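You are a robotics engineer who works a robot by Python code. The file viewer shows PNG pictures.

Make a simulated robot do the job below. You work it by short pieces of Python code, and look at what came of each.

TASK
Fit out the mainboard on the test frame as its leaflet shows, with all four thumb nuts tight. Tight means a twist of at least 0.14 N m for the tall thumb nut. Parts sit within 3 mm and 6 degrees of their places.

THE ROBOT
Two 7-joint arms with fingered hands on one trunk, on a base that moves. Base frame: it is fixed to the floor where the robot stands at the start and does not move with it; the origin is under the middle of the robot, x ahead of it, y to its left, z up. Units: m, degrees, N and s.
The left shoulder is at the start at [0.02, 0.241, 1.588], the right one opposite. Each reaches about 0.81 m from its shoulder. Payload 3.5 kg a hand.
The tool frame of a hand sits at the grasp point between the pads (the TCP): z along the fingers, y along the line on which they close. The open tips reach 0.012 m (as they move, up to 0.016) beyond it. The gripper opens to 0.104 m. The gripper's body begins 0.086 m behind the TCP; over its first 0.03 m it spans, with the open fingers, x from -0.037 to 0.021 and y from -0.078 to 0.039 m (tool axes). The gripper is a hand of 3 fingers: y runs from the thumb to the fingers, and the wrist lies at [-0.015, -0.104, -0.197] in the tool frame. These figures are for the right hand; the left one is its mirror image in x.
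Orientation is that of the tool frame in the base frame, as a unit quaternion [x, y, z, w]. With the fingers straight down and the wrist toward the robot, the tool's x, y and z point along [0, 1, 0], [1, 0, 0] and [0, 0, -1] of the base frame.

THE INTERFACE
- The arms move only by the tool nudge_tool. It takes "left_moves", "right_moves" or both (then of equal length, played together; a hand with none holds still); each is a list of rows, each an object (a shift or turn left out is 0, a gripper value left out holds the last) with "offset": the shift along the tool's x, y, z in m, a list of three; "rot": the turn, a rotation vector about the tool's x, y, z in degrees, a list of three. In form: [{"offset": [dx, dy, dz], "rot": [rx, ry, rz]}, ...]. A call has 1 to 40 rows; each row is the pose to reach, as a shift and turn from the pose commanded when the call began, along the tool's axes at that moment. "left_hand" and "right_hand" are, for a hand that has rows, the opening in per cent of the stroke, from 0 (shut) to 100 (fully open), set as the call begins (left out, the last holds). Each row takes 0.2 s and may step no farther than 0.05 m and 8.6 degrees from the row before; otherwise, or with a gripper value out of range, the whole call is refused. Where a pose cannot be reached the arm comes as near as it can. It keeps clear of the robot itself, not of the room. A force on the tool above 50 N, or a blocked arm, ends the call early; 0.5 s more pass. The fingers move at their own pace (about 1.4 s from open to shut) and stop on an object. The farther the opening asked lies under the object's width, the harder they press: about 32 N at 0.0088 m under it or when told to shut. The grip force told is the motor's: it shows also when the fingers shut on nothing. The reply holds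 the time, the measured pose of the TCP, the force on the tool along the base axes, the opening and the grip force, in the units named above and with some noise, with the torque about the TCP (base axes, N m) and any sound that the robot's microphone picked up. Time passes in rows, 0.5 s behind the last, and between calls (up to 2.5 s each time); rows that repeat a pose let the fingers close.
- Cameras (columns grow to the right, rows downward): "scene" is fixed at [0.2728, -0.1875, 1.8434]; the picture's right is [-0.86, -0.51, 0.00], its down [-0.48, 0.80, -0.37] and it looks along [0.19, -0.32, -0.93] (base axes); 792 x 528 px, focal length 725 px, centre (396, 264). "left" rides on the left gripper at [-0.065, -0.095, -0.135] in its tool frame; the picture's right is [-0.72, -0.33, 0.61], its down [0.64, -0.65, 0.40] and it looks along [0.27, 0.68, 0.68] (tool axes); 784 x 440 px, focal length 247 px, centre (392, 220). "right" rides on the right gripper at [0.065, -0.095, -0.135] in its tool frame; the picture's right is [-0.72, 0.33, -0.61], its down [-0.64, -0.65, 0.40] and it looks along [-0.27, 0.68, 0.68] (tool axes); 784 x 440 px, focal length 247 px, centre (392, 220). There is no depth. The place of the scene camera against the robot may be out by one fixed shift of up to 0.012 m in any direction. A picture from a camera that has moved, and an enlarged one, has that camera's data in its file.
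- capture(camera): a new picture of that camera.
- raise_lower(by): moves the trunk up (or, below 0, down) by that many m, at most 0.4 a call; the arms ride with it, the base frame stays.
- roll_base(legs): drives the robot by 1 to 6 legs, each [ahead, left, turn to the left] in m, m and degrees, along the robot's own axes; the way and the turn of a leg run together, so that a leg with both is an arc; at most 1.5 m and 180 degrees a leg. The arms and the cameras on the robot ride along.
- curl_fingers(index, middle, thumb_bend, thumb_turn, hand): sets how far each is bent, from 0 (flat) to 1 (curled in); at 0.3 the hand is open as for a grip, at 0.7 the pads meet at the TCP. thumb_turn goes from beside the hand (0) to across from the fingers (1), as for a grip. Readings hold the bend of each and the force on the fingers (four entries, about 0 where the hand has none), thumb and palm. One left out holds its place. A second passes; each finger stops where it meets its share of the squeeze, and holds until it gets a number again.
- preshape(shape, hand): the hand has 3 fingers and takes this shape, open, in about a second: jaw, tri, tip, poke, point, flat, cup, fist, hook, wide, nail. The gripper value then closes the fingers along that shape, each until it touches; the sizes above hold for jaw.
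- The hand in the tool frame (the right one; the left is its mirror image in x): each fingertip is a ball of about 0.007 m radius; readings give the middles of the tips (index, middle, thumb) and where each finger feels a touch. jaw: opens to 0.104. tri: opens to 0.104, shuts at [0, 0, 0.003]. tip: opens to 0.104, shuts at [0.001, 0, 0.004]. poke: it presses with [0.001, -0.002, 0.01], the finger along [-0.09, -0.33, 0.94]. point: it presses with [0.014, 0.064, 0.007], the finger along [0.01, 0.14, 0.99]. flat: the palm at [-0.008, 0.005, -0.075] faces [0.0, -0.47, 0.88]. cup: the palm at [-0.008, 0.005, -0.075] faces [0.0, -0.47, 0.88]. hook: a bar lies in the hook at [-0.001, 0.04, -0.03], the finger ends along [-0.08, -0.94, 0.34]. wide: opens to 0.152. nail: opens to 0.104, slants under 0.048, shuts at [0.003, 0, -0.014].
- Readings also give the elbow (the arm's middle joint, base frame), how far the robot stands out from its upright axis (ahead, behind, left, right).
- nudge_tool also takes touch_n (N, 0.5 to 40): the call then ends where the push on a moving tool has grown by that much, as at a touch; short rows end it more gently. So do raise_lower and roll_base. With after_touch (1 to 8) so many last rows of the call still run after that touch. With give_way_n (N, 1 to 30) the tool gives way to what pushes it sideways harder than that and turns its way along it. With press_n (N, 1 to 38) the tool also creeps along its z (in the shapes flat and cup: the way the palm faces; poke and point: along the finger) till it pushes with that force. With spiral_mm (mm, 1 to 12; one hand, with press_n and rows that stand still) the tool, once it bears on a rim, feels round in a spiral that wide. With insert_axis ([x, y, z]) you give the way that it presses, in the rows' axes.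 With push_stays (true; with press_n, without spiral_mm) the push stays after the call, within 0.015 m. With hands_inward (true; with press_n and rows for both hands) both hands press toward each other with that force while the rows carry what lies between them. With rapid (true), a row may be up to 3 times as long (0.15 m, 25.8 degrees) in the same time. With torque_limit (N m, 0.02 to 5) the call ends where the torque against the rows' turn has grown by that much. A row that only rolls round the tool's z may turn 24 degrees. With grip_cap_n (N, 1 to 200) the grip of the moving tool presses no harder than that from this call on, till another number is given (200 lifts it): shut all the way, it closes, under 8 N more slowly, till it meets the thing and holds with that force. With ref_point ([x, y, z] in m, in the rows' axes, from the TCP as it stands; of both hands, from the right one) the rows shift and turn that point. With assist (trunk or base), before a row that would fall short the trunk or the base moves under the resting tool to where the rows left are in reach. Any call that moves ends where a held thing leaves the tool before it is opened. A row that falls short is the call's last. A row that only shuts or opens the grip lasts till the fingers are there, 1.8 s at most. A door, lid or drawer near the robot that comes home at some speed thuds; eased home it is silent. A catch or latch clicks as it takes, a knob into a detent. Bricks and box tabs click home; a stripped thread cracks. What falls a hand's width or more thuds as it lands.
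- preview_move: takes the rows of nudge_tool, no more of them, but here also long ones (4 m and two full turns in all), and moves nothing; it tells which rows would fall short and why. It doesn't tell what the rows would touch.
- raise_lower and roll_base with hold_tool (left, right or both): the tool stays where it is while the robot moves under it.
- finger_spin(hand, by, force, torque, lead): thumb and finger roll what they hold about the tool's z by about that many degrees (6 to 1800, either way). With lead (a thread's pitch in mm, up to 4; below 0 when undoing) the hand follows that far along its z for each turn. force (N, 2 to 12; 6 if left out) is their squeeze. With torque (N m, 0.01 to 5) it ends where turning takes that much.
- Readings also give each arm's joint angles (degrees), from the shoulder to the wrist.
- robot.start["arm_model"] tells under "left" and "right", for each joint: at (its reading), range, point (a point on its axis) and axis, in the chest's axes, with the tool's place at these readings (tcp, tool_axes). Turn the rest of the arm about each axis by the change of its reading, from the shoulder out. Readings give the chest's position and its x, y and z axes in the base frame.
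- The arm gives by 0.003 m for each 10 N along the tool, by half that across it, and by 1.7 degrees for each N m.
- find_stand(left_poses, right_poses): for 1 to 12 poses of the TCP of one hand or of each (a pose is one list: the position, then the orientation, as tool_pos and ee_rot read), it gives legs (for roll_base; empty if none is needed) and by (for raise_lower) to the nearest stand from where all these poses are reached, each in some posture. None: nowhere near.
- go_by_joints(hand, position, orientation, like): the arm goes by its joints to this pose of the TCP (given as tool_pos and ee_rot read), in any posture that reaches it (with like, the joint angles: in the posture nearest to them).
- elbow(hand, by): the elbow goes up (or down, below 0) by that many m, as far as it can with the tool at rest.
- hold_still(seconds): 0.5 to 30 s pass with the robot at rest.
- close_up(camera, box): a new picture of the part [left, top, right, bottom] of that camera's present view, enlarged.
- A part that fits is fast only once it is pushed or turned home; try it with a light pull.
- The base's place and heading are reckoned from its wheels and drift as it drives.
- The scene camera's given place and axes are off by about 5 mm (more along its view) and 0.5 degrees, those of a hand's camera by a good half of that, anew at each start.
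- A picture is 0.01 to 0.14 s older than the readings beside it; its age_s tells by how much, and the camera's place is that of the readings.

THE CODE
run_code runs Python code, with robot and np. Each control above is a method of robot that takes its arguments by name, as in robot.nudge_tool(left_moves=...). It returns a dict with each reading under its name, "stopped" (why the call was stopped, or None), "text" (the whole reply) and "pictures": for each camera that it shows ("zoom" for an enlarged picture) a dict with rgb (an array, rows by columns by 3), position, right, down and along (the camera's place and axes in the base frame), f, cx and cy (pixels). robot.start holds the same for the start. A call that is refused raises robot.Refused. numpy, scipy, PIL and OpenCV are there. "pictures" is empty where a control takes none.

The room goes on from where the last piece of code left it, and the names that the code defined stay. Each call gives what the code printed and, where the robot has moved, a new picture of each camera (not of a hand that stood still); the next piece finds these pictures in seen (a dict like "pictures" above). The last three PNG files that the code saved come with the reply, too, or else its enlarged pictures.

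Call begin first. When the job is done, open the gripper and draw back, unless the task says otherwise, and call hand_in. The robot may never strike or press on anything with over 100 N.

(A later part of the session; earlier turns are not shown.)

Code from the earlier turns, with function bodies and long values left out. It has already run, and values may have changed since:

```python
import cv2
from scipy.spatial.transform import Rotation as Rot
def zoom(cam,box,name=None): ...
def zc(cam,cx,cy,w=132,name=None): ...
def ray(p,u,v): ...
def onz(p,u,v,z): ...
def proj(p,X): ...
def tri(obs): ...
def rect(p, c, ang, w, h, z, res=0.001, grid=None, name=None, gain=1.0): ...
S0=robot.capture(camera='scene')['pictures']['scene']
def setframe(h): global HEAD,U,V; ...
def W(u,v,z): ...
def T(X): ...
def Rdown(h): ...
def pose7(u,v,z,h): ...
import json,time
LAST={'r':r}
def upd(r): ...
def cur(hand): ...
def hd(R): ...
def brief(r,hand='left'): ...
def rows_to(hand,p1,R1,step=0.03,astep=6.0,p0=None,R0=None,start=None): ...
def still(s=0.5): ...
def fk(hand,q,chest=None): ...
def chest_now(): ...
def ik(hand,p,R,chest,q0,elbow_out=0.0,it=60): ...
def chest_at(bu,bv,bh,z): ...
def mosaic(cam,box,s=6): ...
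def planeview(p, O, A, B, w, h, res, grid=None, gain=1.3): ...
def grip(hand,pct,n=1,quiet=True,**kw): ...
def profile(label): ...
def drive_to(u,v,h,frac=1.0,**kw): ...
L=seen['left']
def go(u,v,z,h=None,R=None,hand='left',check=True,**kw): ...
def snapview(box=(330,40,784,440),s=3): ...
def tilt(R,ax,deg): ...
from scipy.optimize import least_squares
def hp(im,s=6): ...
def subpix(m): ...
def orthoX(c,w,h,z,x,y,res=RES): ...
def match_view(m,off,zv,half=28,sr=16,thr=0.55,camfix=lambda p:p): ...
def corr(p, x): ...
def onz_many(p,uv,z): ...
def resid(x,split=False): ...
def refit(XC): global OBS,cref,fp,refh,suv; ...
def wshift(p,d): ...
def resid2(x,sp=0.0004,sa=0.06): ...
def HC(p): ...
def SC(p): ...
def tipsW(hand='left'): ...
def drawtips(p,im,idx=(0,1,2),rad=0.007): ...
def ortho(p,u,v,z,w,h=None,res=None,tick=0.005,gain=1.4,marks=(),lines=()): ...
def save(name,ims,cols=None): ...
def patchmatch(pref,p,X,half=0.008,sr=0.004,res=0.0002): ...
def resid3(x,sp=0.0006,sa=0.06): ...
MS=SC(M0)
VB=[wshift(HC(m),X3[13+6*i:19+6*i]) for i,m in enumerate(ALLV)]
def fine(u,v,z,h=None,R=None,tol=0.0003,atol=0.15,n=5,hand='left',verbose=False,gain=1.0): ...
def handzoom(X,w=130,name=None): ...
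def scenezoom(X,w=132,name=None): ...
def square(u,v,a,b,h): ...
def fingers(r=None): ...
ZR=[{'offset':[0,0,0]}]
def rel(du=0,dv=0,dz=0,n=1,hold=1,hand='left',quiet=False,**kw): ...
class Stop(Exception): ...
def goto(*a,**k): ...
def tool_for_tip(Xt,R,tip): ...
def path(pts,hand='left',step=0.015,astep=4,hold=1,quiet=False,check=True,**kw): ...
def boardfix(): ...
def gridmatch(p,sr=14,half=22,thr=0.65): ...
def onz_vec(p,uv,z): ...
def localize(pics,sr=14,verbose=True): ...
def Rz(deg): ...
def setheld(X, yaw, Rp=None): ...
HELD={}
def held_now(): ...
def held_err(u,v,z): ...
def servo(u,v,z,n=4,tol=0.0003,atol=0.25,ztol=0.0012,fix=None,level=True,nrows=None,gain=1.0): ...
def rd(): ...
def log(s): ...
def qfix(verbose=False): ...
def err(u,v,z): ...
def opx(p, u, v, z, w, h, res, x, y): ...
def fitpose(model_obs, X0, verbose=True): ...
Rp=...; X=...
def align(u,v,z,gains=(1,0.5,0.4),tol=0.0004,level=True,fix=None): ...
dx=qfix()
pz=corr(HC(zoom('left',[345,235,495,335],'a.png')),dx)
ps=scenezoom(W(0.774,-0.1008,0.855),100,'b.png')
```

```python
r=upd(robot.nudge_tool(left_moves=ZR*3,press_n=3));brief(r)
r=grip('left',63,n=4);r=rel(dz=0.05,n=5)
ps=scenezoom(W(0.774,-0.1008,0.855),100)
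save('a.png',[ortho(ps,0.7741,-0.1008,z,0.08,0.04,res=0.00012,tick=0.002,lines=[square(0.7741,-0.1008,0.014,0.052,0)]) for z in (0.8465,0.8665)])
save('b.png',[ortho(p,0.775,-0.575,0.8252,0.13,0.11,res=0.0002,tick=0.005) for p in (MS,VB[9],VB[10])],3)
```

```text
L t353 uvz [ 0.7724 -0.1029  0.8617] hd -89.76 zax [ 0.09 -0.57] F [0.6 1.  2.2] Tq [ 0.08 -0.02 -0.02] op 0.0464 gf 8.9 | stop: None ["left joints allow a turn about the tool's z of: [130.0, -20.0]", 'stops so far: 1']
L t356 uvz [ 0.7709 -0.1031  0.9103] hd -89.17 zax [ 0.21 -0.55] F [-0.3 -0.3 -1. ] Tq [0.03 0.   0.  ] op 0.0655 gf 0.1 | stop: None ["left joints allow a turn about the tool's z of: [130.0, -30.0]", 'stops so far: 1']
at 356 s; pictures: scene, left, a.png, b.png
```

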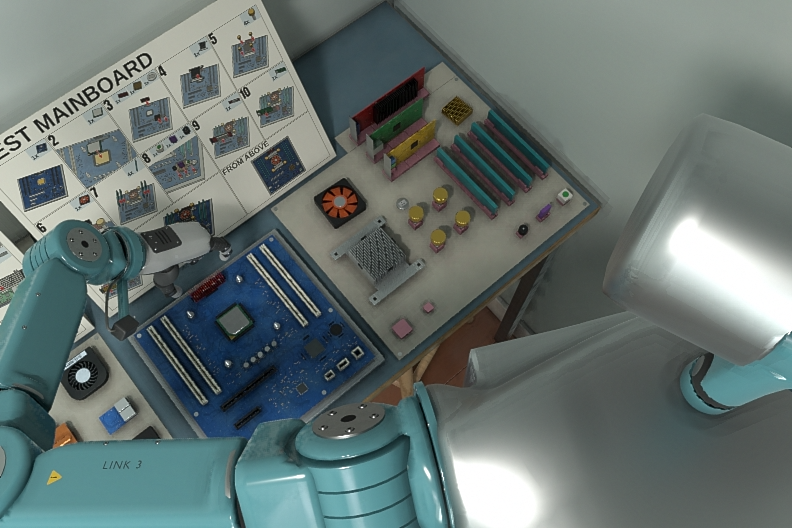

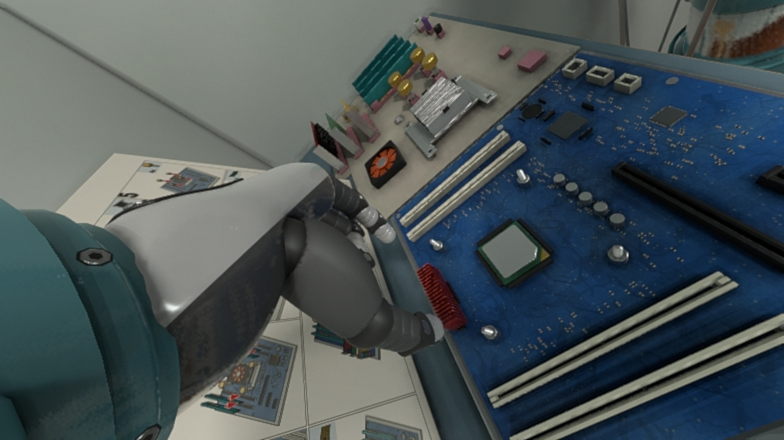

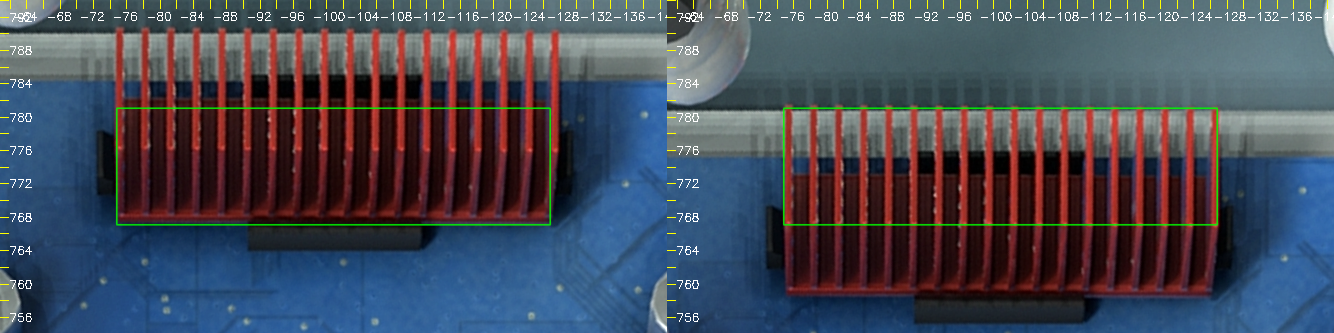

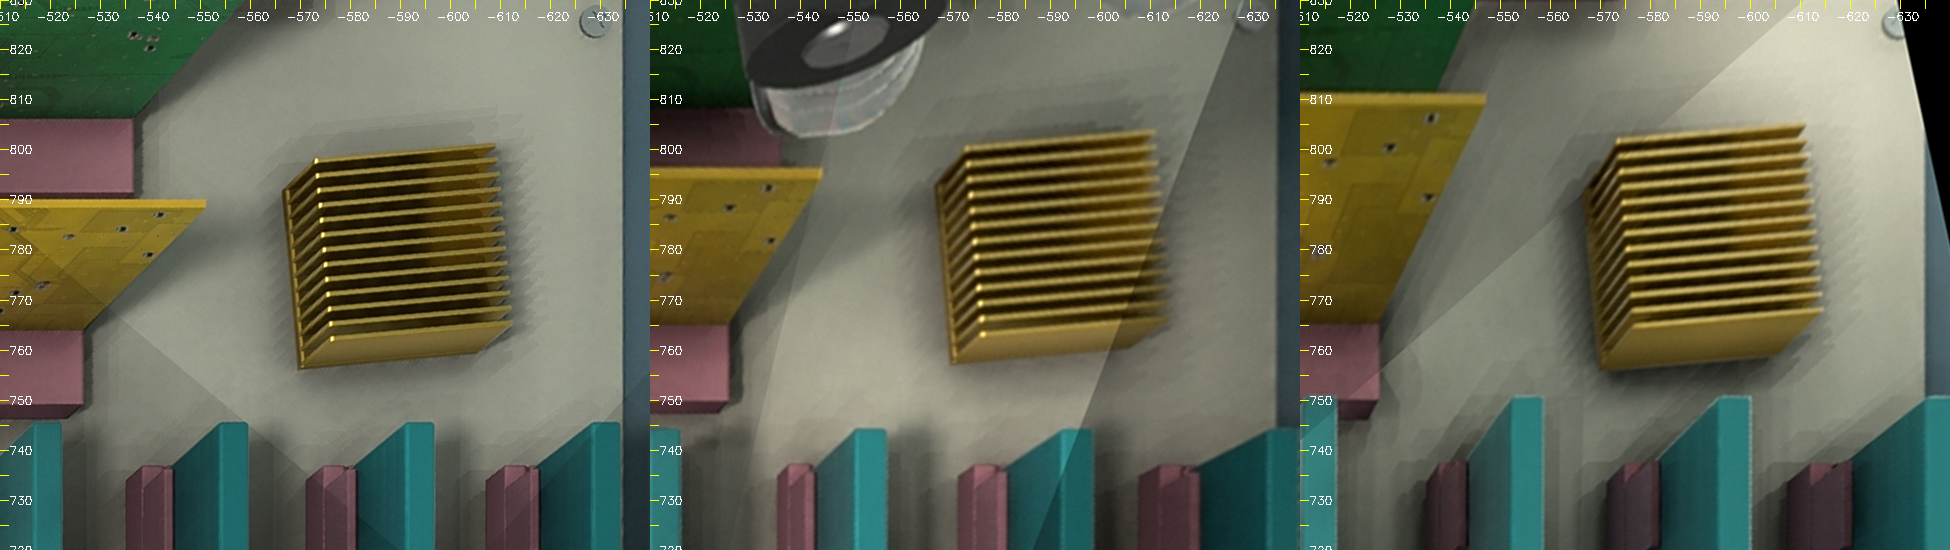

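```python
r=path([(0.70,-0.25,0.95,-85,0.03),(0.74,-0.48,0.96,-84.7,0.03)],hold=2)
pA=HC(robot.capture(camera='left')['pictures']['left']);save('a.png',np.clip(pA['rgb']*1.6,0,255).astype(np.uint8))
for tgt in [(0.7758,-0.5861,0.95,-84.7),(0.7758,-0.5861,0.838,-84.7),(0.605,-0.165,0.86,0),(0.605,-0.165,0.86,-180)]:
    print(tgt,robot.preview_move(left_moves=rows_to('left',W(*tgt[:3]),Rdown(tgt[3]),0.04,8))['text'].split('\n')[0])
sz=scenezoom(W(1.0,-0.63,0.84),132);save('b.png',np.clip(sz['rgb']*1.3,0,255).astype(np.uint8))
pB=HC(zoom('left',[300,60,560,206]));save('c.png',np.clip(pB['rgb']*1.6,0,255).astype(np.uint8))
```

```text
L t359 uvz [ 0.7393 -0.4803  0.9614] hd -85.23 zax [0.22 0.05] F [0.2 0.3 0.7] Tq [0.02 0.01 0.  ] op 0.0655 gf 0.1 | stop: None ["left joints allow a turn about the tool's z of: [60.0, -150.0]", 'stops so far: 1']
(0.7758, -0.5861, 0.95, -84.7) every row is in reach
(0.7758, -0.5861, 0.838, -84.7) left hand would fall short: row 5 (row 5: the arm is stretched; short by 0.027 m and 0.0 degrees; the last pose is in reach with the trunk moved by -0.15 m; with assist the robot looks for a place from which the rows are in reach)
(0.605, -0.165, 0.86, 0) every row is in reach
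(0.605, -0.165, 0.86, -180) every row is in reach
at 359 s; pictures: scene, left, a.png, b.png, c.png
```

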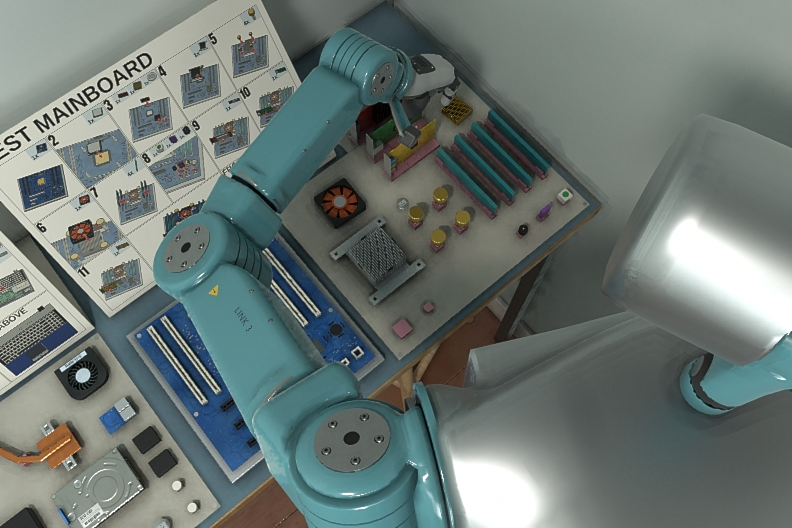

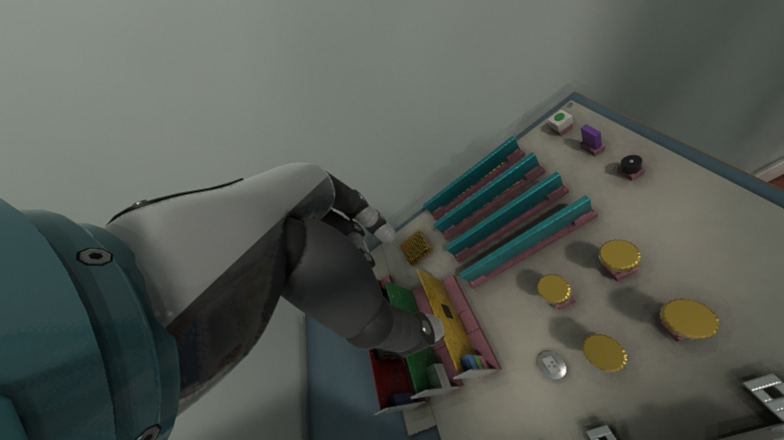

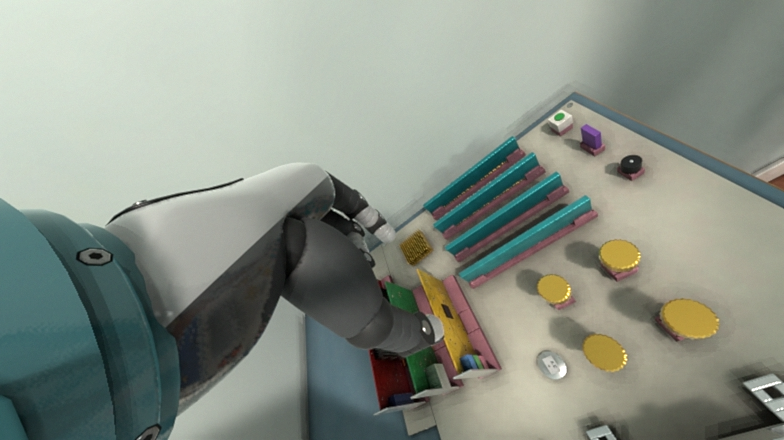

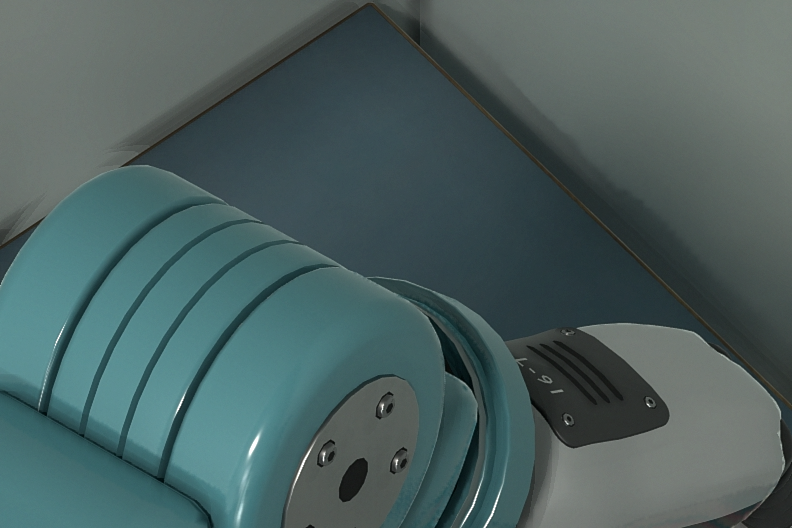

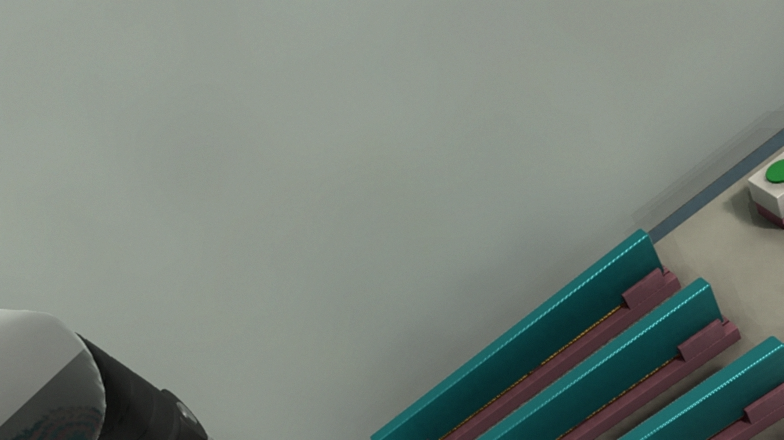

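```python
def line2d(p,uv):
    o,d=ray(p,*uv);return T(o)[:2],T(d)[:2]
o1,d1=line2d(sz,(421,20));o2,d2=line2d(HC(L),(290,85))
t=np.linalg.solve(np.array([d1,-d2]).T,o2-o1);print('corner',o1+t[0]*d1, 'scene cam',T(MS['position']))
print('table corner',T(onz(sz,371,3,0.821)),T(onz(sz,700,315,0.821)))
s2=SC(zoom('scene',[470,270,602,358],'a.png'))
for uv in [(487,305),(560,385),(690,520)]: print(T(onz(SC(S0),*uv,0.003)))
S0c=SC(S0)
save('b.png',np.ascontiguousarray(cv2.resize(ortho(S0c,0.25,-0.65,0.003,0.2,0.3,res=0.0005,tick=0.01),None,fx=1.5,fy=1.5)))
```

```text
corner [ 1.0384 -0.6706] scene cam [ 0.3292 -0.0865  1.8405]
table corner [ 1.0313 -0.6458  0.821 ] [ 0.8858 -0.647   0.821 ]
[ 0.6389 -0.656   0.003 ]
[ 0.361  -0.6543  0.003 ]
[-0.0705 -0.6643  0.003 ]
at 359 s; pictures: a.png, b.png
```

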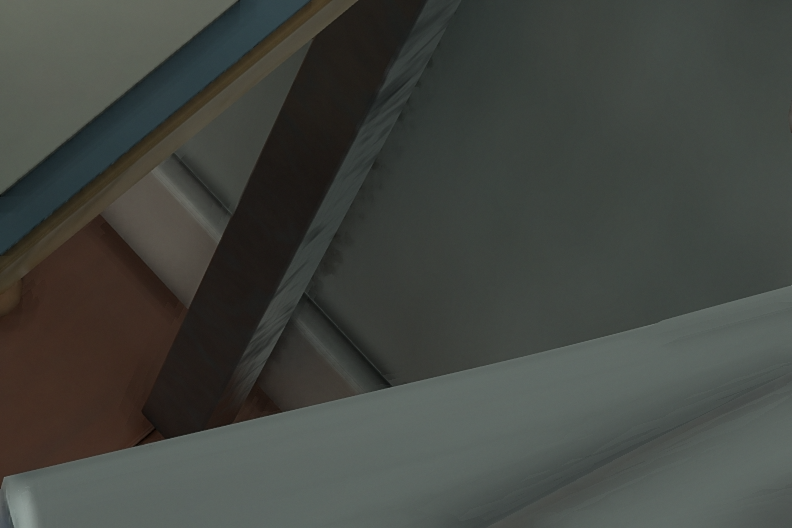

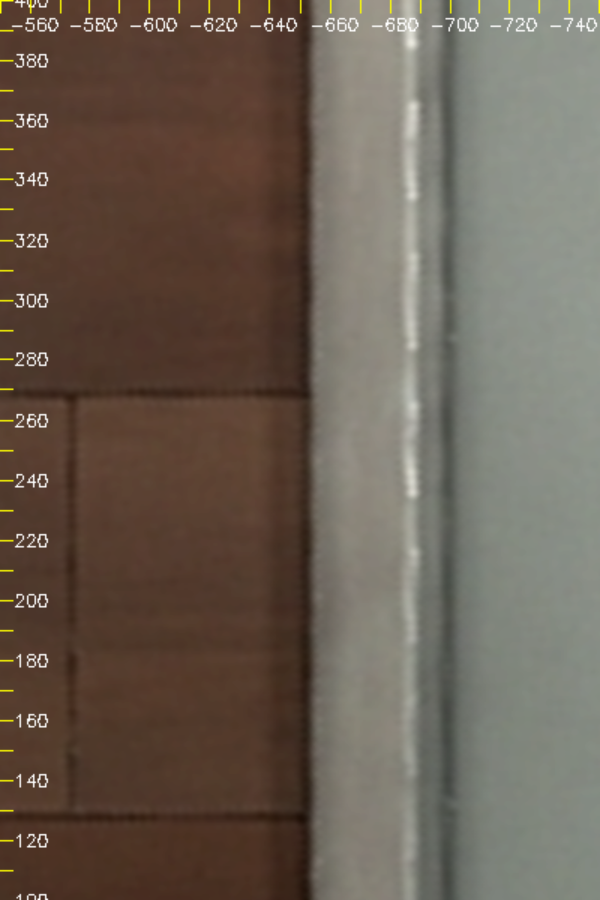

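```python
r=upd(robot.preshape(shape='jaw',hand='left'));r=grip('left',46,n=4)
r=upd(robot.raise_lower(by=-0.09,hold_tool='left'));brief(r);print(r['chest position'],r['stands out'],T(np.array(r['right_elbow'])),T(np.array(r['right_tool_pos'])),T(np.array(r['left_elbow'])),r['left_joint angles'])
print(robot.preview_move(left_moves=rows_to('left',W(0.7758,-0.5861,0.836),Rdown(-84.7),0.04,8))['text'])
```

```text
L t364 uvz [ 0.7395 -0.4804  0.9634] hd -85.23 zax [0.34 0.07] F [-0.  -0.2  0.1] Tq [-0.    0.01  0.02] op 0.0468 gf 0.1 | stop: None ['stops so far: 1', 'the right hand was carried 0.02 m aside']
[0.1643, -0.3866, 1.1856] [0.59, 0.24, 0.44, 0.331] [ 0.1244 -0.5264  0.8887] [ 0.0277 -0.501   0.3936] [ 0.6922 -0.1113  1.0863] [75.0, 29.2, -61.6, 95.1, 70.7, -70.2, -0.9]
every row is in reach
left fingertips at the last pose, as now bent (base frame): [[0.534, -0.833, 0.83], [0.551, -0.837, 0.83], [0.554, -0.773, 0.831]]
at 364 s; pictures: scene, right, left
```

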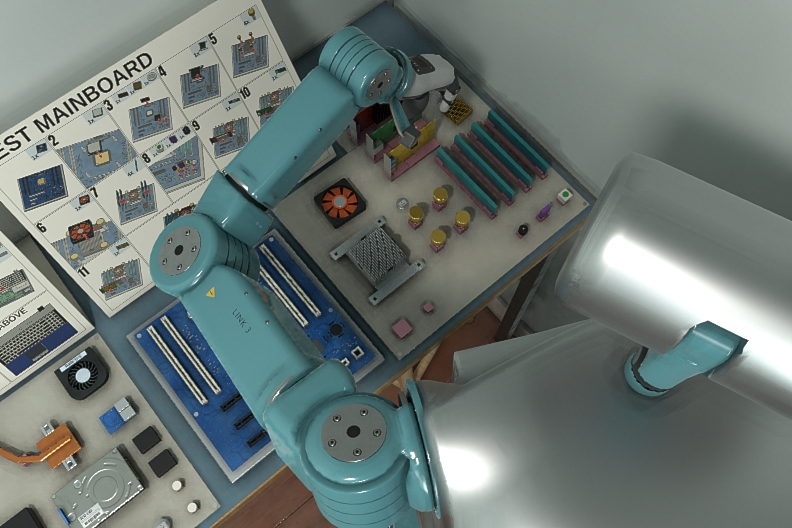

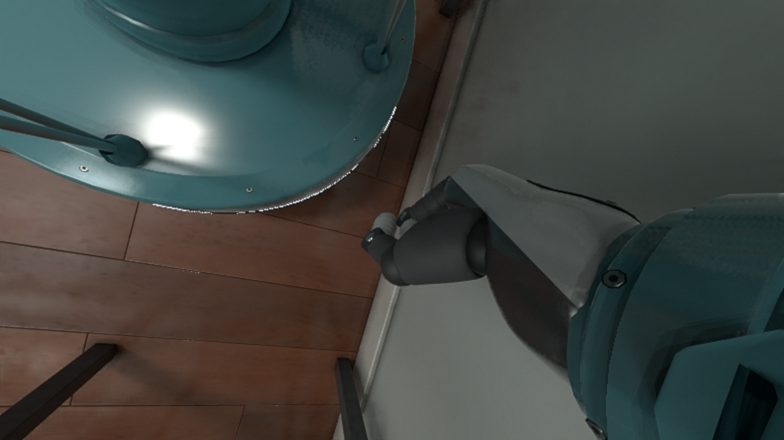

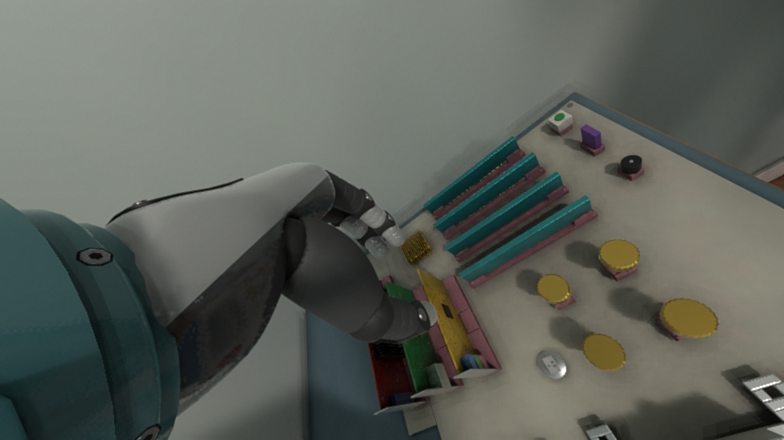

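```python
r=path([(0.7748,-0.586,0.95,-84.7,0.02)],hold=1,touch_n=4)
assert not r['stopped']
r=path([(0.7748,-0.586,0.865,-84.7,0.01)],hold=2,touch_n=3);assert not r['stopped']
pz=handzoom(W(0.7758,-0.5861,0.835),200,'a.png');tp=T(tipsW());print(tp,r['left_joint angles'])
save('b.png',ortho(pz,0.7758,-0.5861,0.8252,0.09,0.07,res=0.00012,tick=0.002,marks=tp,lines=[square(0.7758,-0.5861,0.036,0.036,5.3)]))
```

```text
L t369 uvz [ 0.7753 -0.5877  0.9477] hd -84.08 zax [-0.31 -0.19] F [-0.8 -0.4 -0.9] Tq [ 0.01  0.   -0.01] op 0.0468 gf 0.1 | stop: None ["left joints allow a turn about the tool's z of: [30.0, -100.0]", 'stops so far: 1']
L t373 uvz [ 0.7733 -0.584   0.8653] hd -84.67 zax [-0.02  0.11] F [-0.5 -0.2 -0.4] Tq [ 0.03  0.05 -0.03] op 0.0468 gf 0.1 | stop: None ["left joints allow a turn about the tool's z of: [20.0, -100.0]", 'stops so far: 1']
[[ 0.7692 -0.6152  0.8607]
 [ 0.7876 -0.6135  0.8617]
 [ 0.7701 -0.5513  0.8623]] [73.2, 5.6, -64.0, 54.5, 67.7, -57.4, -19.1]
at 373 s; pictures: scene, left, a.png, b.png
```

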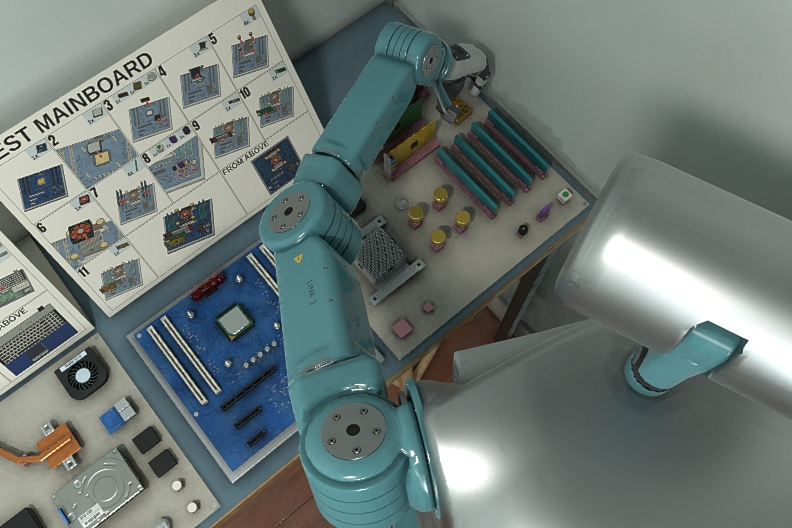

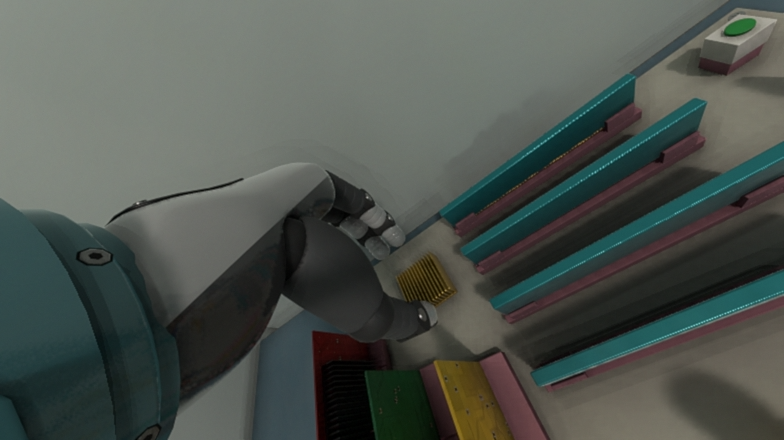

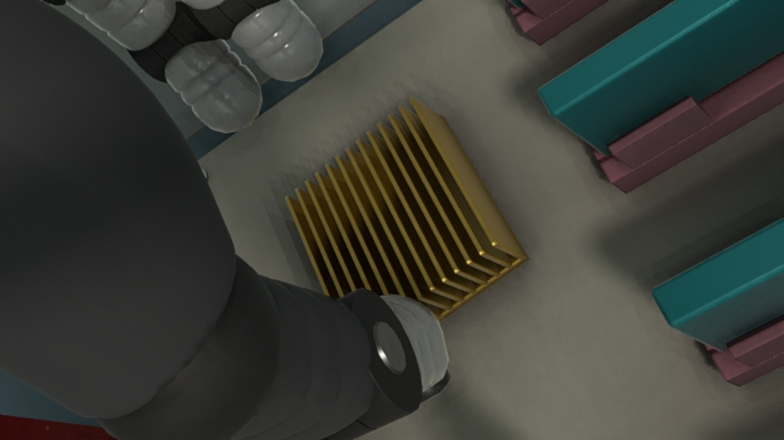

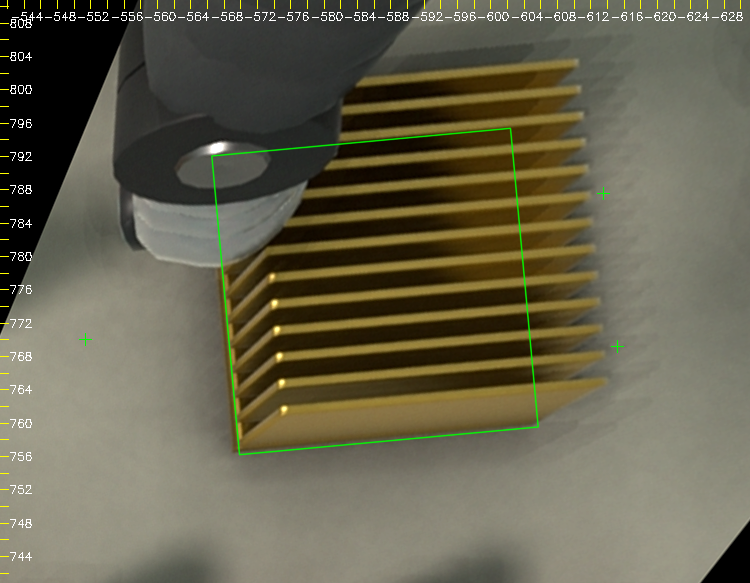

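```python
import re,ast
def pvtips(off,hand='left'):
    t=robot.preview_move(**{hand+'_moves':[{'offset':off}]})['text']
    m=re.search(r'\(base frame\): (\[\[.*\]\])',t);return np.array(ast.literal_eval(m.group(1))) if m else t
t0=time.time();a0=pvtips([0,0,0]);print(time.time()-t0,a0,tipsW())
t0=time.time();print(pvtips([0,0,-1.0])-a0,pvtips([1.0,0,0])-a0,time.time()-t0);print(cur('left')[1].T)
```

```text
0.36919522285461426 [[ 0.534 -0.83   0.861]
 [ 0.55  -0.834  0.861]
 [ 0.554 -0.77   0.862]] [[ 0.5319 -0.829   0.8607]
 [ 0.5499 -0.8332  0.8617]
 [ 0.5532 -0.7687  0.8623]]
[[ 0.    -0.001  1.   ]
 [ 0.001 -0.001  1.   ]
 [ 0.001 -0.002  1.   ]] [[ 0.972 -0.235 -0.001]
 [ 0.972 -0.235 -0.001]
 [ 0.972 -0.235 -0.001]] 2.306471109390259
[[ 0.9731 -0.2305 -0.0002]
 [-0.2305 -0.9731 -0.002 ]
 [ 0.0002  0.002  -1.    ]]
at 373 s; pictures: scene
```

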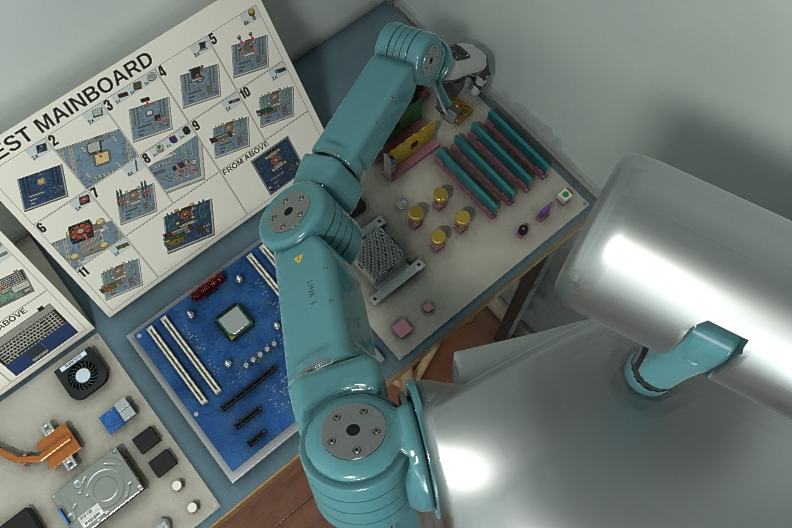

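```python
def cmd(hand='left'):
    a0=pvtips([0,0,0],hand);z=-(pvtips([0,0,-1.0],hand)-a0).mean(0);x=(pvtips([1.0,0,0],hand)-a0).mean(0)
    M=np.array([x,np.cross(z,x),z]).T;u_,_,vt=np.linalg.svd(M);R=u_@vt
    p=(a0-np.array(LAST['r'][hand+'_fingertips'])@R.T).mean(0)
    return p,R
def path(pts,hand='left',step=0.015,astep=4,hold=1,quiet=False,check=True,**kw):
    p0,R0=cmd(hand);rows=[];st=(p0,R0)
    assert np.linalg.norm(p0-cur(hand)[0])<0.012
    for q in pts:
        R=st[1] if len(q)<4 or q[3] is None else (Rdown(q[3]) if np.isscalar(q[3]) else q[3])
        rows+=rows_to(hand,W(*q[:3]),R,q[4] if len(q)>4 else step,astep,p0,R0,st);st=(W(*q[:3]),R)
    rows+=[rows[-1]]*hold;assert len(rows)<=40,len(rows)
    if check:
        pv=robot.preview_move(**{hand+'_moves':rows})['text']
        if 'fall short' in pv: raise RuntimeError(pv)
    r=upd(robot.nudge_tool(**{hand+'_moves':rows},**kw))
    if not quiet or r['stopped']: brief(r,hand)
    if r['stopped'] and 'touch_n' not in kw: raise Stop(r['stopped'])
    return r
def brief(r,hand='left'):
    p=np.array(r[hand+'_tool_pos']);R=Rot.from_quat(r[hand+'_ee_rot']).as_matrix()
    extra=[t for t in r['text'].split('\n') if not t.startswith(('time','left_','right_','trunk travel','robot x','stands out','chest','at ','stops so far','left joints allow','right joints allow','stopped in row'))]
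    st=r['stopped'];st=('TOUCH '+st[:18] if 'as much as was asked' in st else st) if st else ''
    print(hand[0].upper(),'t%.0f'%r['time'],T(p),'hd %.2f'%hd(R),'zax',np.round(np.degrees(T(R[:,2])[:2]),1),'F',np.round(T(np.array(r[hand+'_ft_force'])),1),'Tq',np.round(T(np.array(r[hand+'_torque'])),2),'op',r[hand+'_opening'],'gf',r[hand+'_grasp_force'],st,extra if extra else '')
r=path([(0.7748,-0.5858,0.838,-84.7,0.004)],hold=2,touch_n=3);assert not r['stopped']
r=upd(robot.nudge_tool(left_moves=ZR*8,left_hand=0,grip_cap_n=10));brief(r);fingers()
r=rel(dz=0.008,n=2);fingers()
pz=HC(zoom('left',[340,225,490,325],'a.png'))
```

```text
L t375 [ 0.7751 -0.5861  0.8377] hd -84.67 zax [-0.   0.1] F [-0.8 -0.4  0.1] Tq [-0.01 -0.01  0.01] op 0.0468 gf 0.1  
L t377 [ 0.775  -0.5862  0.8379] hd -84.67 zax [-0.   0.1] F [-0.6 -1.   0.3] Tq [-0.01 -0.01  0.02] op 0.029 gf 10.0  
   tips [[-0.0056, 0.0206, 0.0042], [0.0112, 0.0219, 0.0036], [0.0002, -0.0235, 0.0032]] ff [6.5, 3.1, 0.1, 0.0, 9.6, 0.1] [('left_touch', [[-0.0062, 0.0168, 0.0036], [0.0112, 0.0171, 0.0043], [0.0001, -0.0186, 0.0034]])]
L t378 [ 0.7748 -0.5858  0.846 ] hd -84.67 zax [-0.   0.1] F [-0.4  0.2 -0.6] Tq [0.01 0.03 0.  ] op 0.03 gf 10.0  
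   tips [[-0.0056, 0.0206, 0.0042], [0.0112, 0.0219, 0.0036], [-0.0015, -0.0233, 0.0024]] ff [6.9, 3.7, 0.0, 0.1, 10.7, 0.0] [('left_touch', [[-0.005, 0.0167, 0.0042], [0.0102, 0.0174, 0.0041], [-0.0017, -0.0191, 0.0031]])]
at 378 s; pictures: scene, left, a.png
```

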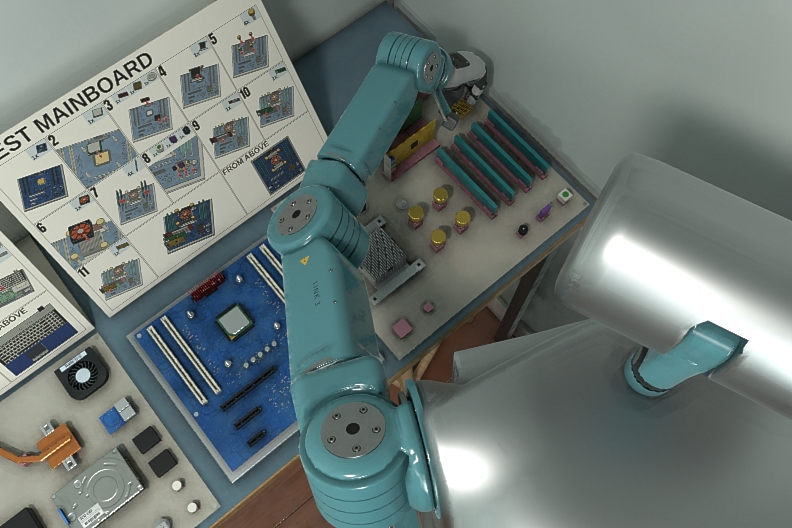

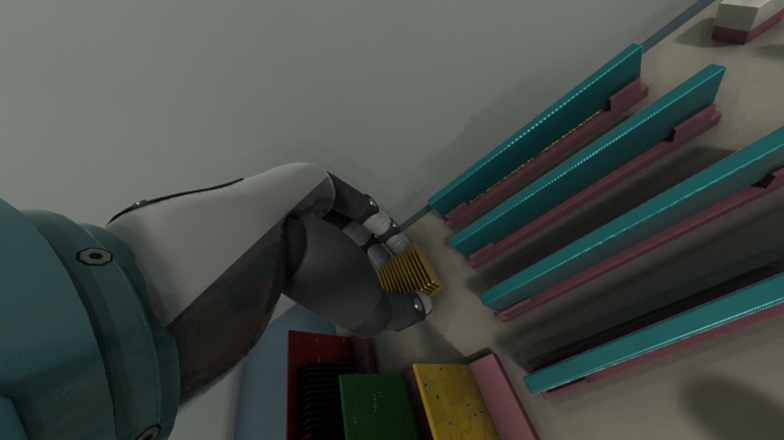

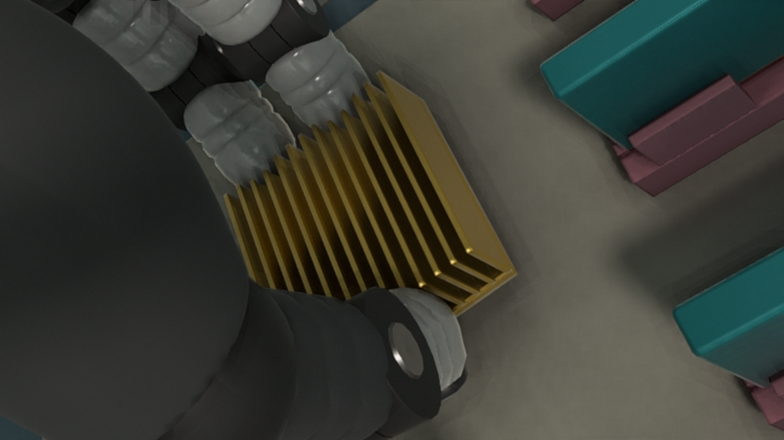

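```python
r=path([(0.7748,-0.5858,0.93,-84.7,0.012),(0.68,-0.42,0.93,-60,0.02)],hold=1);fingers()
r=upd(robot.raise_lower(by=0.10,hold_tool='left'));brief(r);print(r['chest position'],r['stands out'],T(np.array(r['right_elbow'])),T(np.array(r['right_tool_pos'])),T(np.array(r['left_elbow'])),r['left_joint angles'])
assert not r['stopped']
print(robot.preview_move(left_moves=rows_to('left',W(0.605,-0.165,0.90),Rdown(0),0.02,4))['text'].split('\n')[0])
print(robot.preview_move(left_moves=rows_to('left',W(0.605,-0.165,0.855),Rdown(0),0.02,4))['text'].split('\n')[0])
```

```text
L t382 [ 0.6799 -0.42    0.9302] hd -60.09 zax [ 0.  -0.1] F [-0.4 -0.3  0.8] Tq [-0.03 -0.02  0.02] op 0.0309 gf 10.5  
   tips [[-0.0056, 0.0206, 0.0042], [0.0112, 0.0219, 0.0036], [-0.0015, -0.0233, 0.0024]] ff [7.3, 3.3, 0.0, 0.0, 10.8, 0.1] [('left_touch', [[-0.0056, 0.0168, 0.004], [0.0106, 0.0168, 0.0042], [-0.001, -0.0181, 0.0023]])]
L t384 [ 0.68   -0.4215  0.9295] hd -60.09 zax [-0.   0.1] F [ 0.1 -0.2  0.2] Tq [ 0.01 -0.01  0.02] op 0.0309 gf 10.0  
[0.1439, -0.3689, 1.2862] [0.52, 0.24, 0.469, 0.319] [ 0.1336 -0.5359  0.987 ] [ 0.0293 -0.5021  0.4926] [ 0.6319 -0.0441  1.1258] [54.1, 37.0, -71.5, 110.0, 36.7, -63.0, 37.7]
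left hand would fall short: row 15, 16 (row 15: joint 4 at its end (1 is at the shoulder); short by 0.009 m and 2.0 degrees; the last pose is in reach with the trunk moved by 0.05 m; with assist the robot looks for a place from which the rows are in reach)
every row is in reach
at 384 s; pictures: scene, right, left
```

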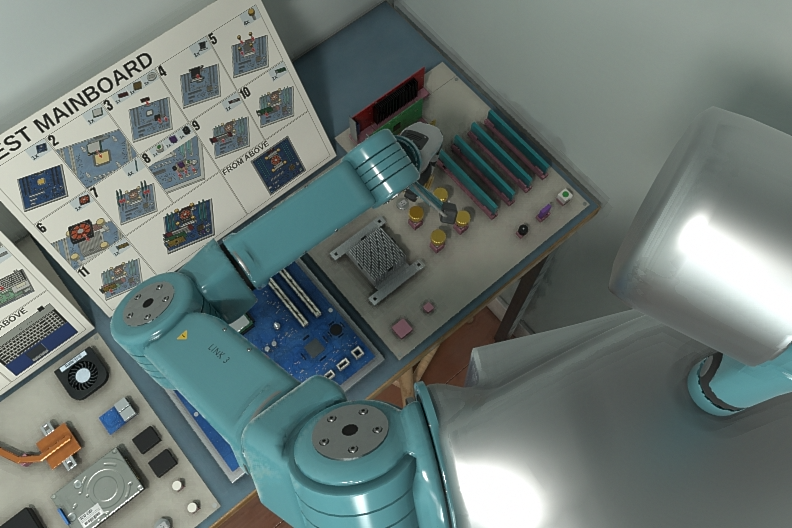

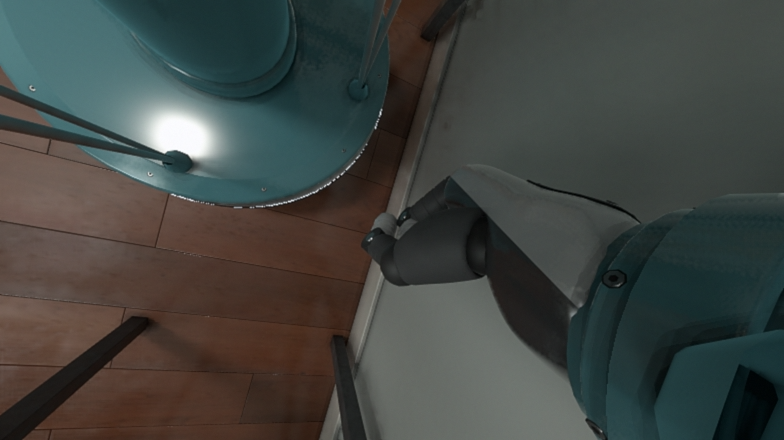

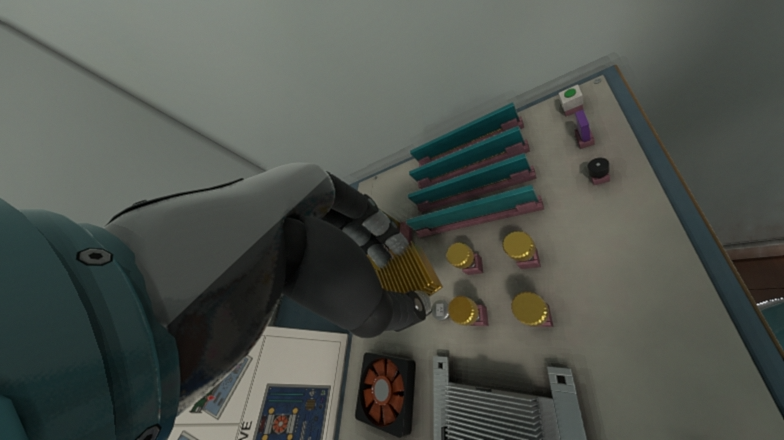

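```python
def trunk(by):
    r=upd(robot.raise_lower(by=by,hold_tool='left'));brief(r);print('chest',r['chest position'],'Relbow',T(np.array(r['right_elbow'])),'Lelbow',T(np.array(r['left_elbow'])),r['left_joint angles'])
    if r['stopped']: raise Stop(r['stopped'])
trunk(0.06)
r=path([(0.606,-0.165,0.90,0,0.015),(0.606,-0.165,0.872,0,0.008)],hold=4);fingers();print(r['left_joint angles'],T(np.array(r['left_elbow'])))
dx=qfix(True)
pz=corr(HC(zoom('left',[345,225,495,325],'a.png')),dx);ps=scenezoom(W(0.605,-0.165,0.865),100,'b.png')
```

```text
L t386 [ 0.6798 -0.422   0.929 ] hd -60.20 zax [-0.1  0.2] F [-1.1 -0.4 -0.4] Tq [-0.01  0.01  0.  ] op 0.0282 gf 10.0  
chest [0.1372, -0.3605, 1.3463] Relbow [ 0.1278 -0.5285  1.0422] Lelbow [ 0.6115 -0.0452  1.1664] [48.5, 34.1, -74.4, 99.7, 32.6, -53.8, 36.0]
L t391 [ 0.6061 -0.1655  0.8719] hd -0.14 zax [ 0.  -0.2] F [ 0.5 -0.   0. ] Tq [-0.03  0.03 -0.02] op 0.0299 gf 9.4  
   tips [[-0.0056, 0.0206, 0.0042], [0.0102, 0.0225, 0.0041], [0.0004, -0.0247, 0.0037]] ff [7.4, 3.2, 0.1, 0.0, 10.6, 0.0] [('left_touch', [[-0.0058, 0.0177, 0.005], [0.0102, 0.0173, 0.0047], [0.0006, -0.0196, 0.0032]])]
[8.6, 58.5, -65.4, 127.2, -9.8, -80.1, 102.7] [0.5045 0.1115 1.1688]
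localize n 66 res 0.023 mm true-read TCP mm [ 0.56 -0.86  0.  ] rot [ 0.08 -0.09  0.06]
at 391 s; pictures: scene, right, left, a.png, b.png
```

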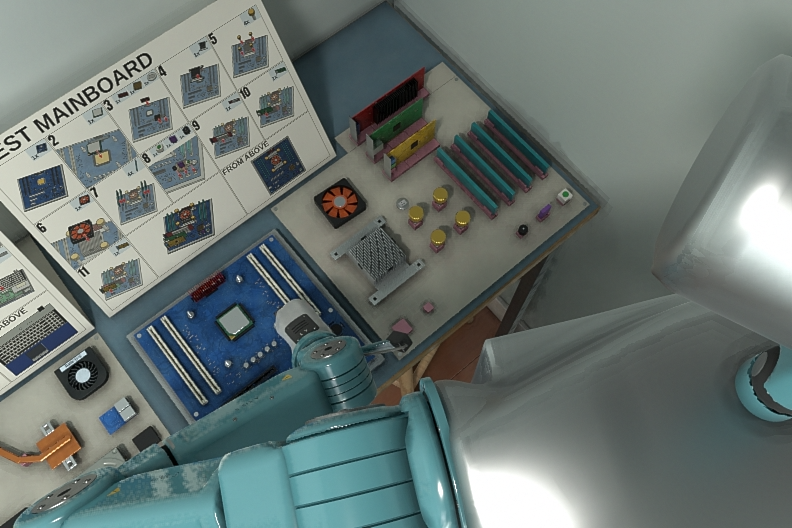

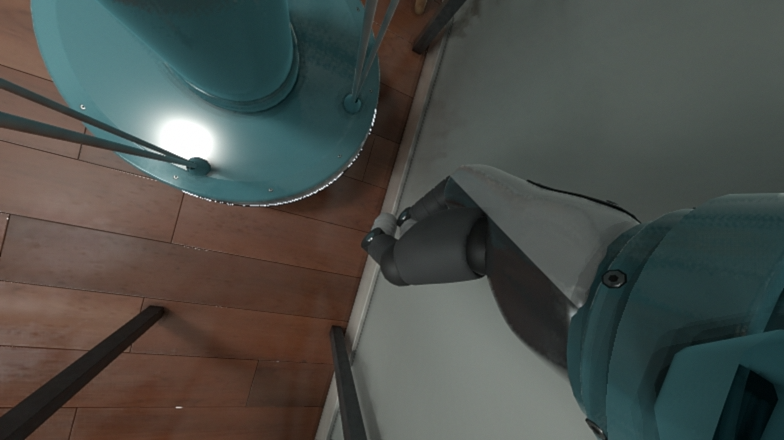

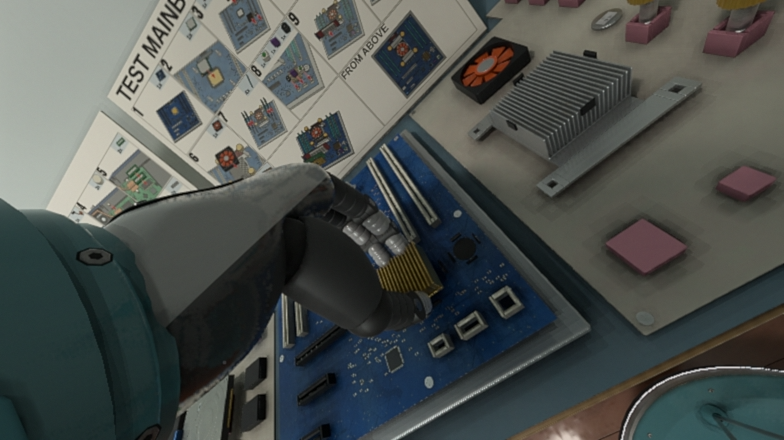

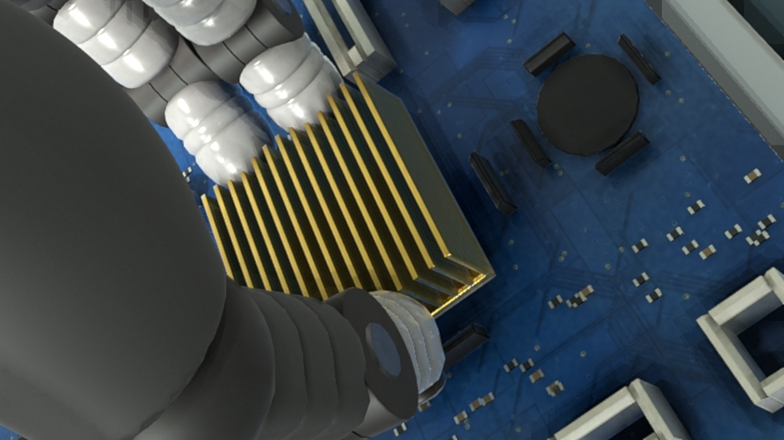

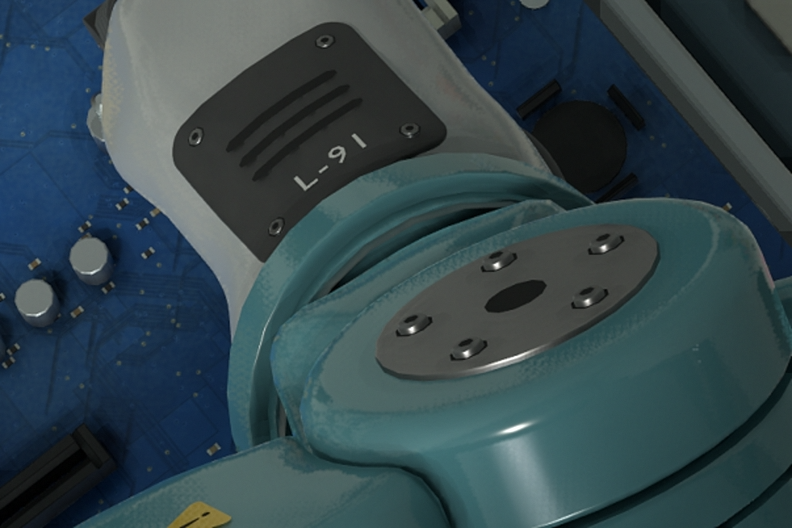

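```python
def fitpose(model_obs,X0,verbose=True,zprior=None,rw=0.5):
    def pose(x): return X0+x[:3],Rot.from_rotvec(x[3:]).as_matrix()
    def f(x):
        X,R=pose(x);out=[]
        for m,p,a,b in model_obs:
            P=X+R@W(*m);o,d=ray(p,a,b);out+=list(np.cross(P-o,d)*1000)
        return np.r_[out,x[3:]*rw,0 if zprior is None else (X[2]-zprior[0])/zprior[1]*0.15]
    s=least_squares(f,np.zeros(6),x_scale=0.001);X,R=pose(s.x)
    if verbose: print('pose',T(X),'rot(u,v,z) deg',np.round(T(np.degrees(s.x[3:])),2),'res mm',np.round(np.linalg.norm(s.fun[:-4].reshape(-1,3),axis=1),2))
    return X,R
h=0.018
mo=[((-h,-h,0),pz,496,275),((-h,-h,0.014),pz,449,256),((h,-h,0.014),pz,358,74),((h,-h,0),pz,402,100),((h,h,0.014),pz,202,195)]
fitpose(mo,W(0.605,-0.165,0.859))
X,Rp=fitpose(mo,W(0.605,-0.165,0.859),zprior=(LAST['true'][0][2]-0.0129,0.0007))
setheld(X,0,Rp);e,ea=err(0.605,-0.165,0.8465)
```

```text
pose [ 0.6055 -0.1624  0.8568] rot(u,v,z) deg [ 0.11 -0.98 -1.84] res mm [0.25 0.15 0.21 0.08 0.16]
pose [ 0.6047 -0.1628  0.8578] rot(u,v,z) deg [ 0.01 -0.49 -1.78] res mm [0.28 0.12 0.33 0.01 0.12]
  err mm [  0.26  -2.22 -11.34] deg [-0.01  0.49  1.78]
at 391 s; pictures: none, as the robot has not moved
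```

```python
BIAS=[]
def fix(verbose=False,box=(400,150,784,365)):
    dx=localize([HC(zoom('left',box))],verbose=verbose)
    pc,Rc=cmd();t,R=LAST['true']
    BIAS.append(np.r_[t-pc,Rot.from_matrix(R@Rc.T).as_rotvec()]);LAST['dx']=dx
    return dx
def toolfor(u,v,z,level=True,yaw=0):
    R=Rz(yaw)@HELD['R'].T
    if not level:
        Rt=LAST['true'][1];ea=Rot.from_matrix(R@Rt.T).as_rotvec();R=Rot.from_rotvec([0,0,ea[2]]).as_matrix()@Rt
    t=W(u,v,z)-R@HELD['p']
    b=np.sum(BIAS,0)/(len(BIAS)+0.5) if BIAS else np.zeros(6)
    return T(t-b[:3]),Rot.from_rotvec(-b[3:]).as_matrix()@R
def bring(u,v,z,level=True,step=0.003,hold=4,dofix=True,**kw):
    X,R=toolfor(u,v,z,level)
    r=path([(*X,R,step)],astep=2,hold=hold,**kw)
    if dofix:
        if hold<3: still(0.5)
        fix();err(u,v,z)
    return r
BIAS.clear();fix()
r=bring(0.605,-0.165,0.854);r=bring(0.605,-0.165,0.852)
pz=corr(HC(zoom('left',[345,225,495,325],'a.png')),LAST['dx'])
X,_=held_now();zb=X[2]
save('b.png',ortho(pz,0.605,-0.165,zb,0.07,res=0.0001,tick=0.002,lines=[square(0.605,-0.165,0.036,0.036,0)]))
```

```text
L t393 [ 0.6052 -0.1672  0.8686] hd 1.67 zax [-0.5 -0.2] F [ 0.2 -0.3 -0.8] Tq [-0.02 -0.05  0.05] op 0.0299 gf 10.0  
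  err mm [ 2.15 -1.51 -1.7 ] deg [-0.04 -0.06 -0.11]
L t394 [ 0.6067 -0.168   0.8649] hd 1.67 zax [-0.5 -0.2] F [ 0.9  0.5 -1.4] Tq [-0.01 -0.   -0.02] op 0.0298 gf 10.0  
  err mm [ 0.3  -0.79  0.63] deg [-0.05  0.01 -0.08]
at 394 s; pictures: scene, left, a.png, b.png
```

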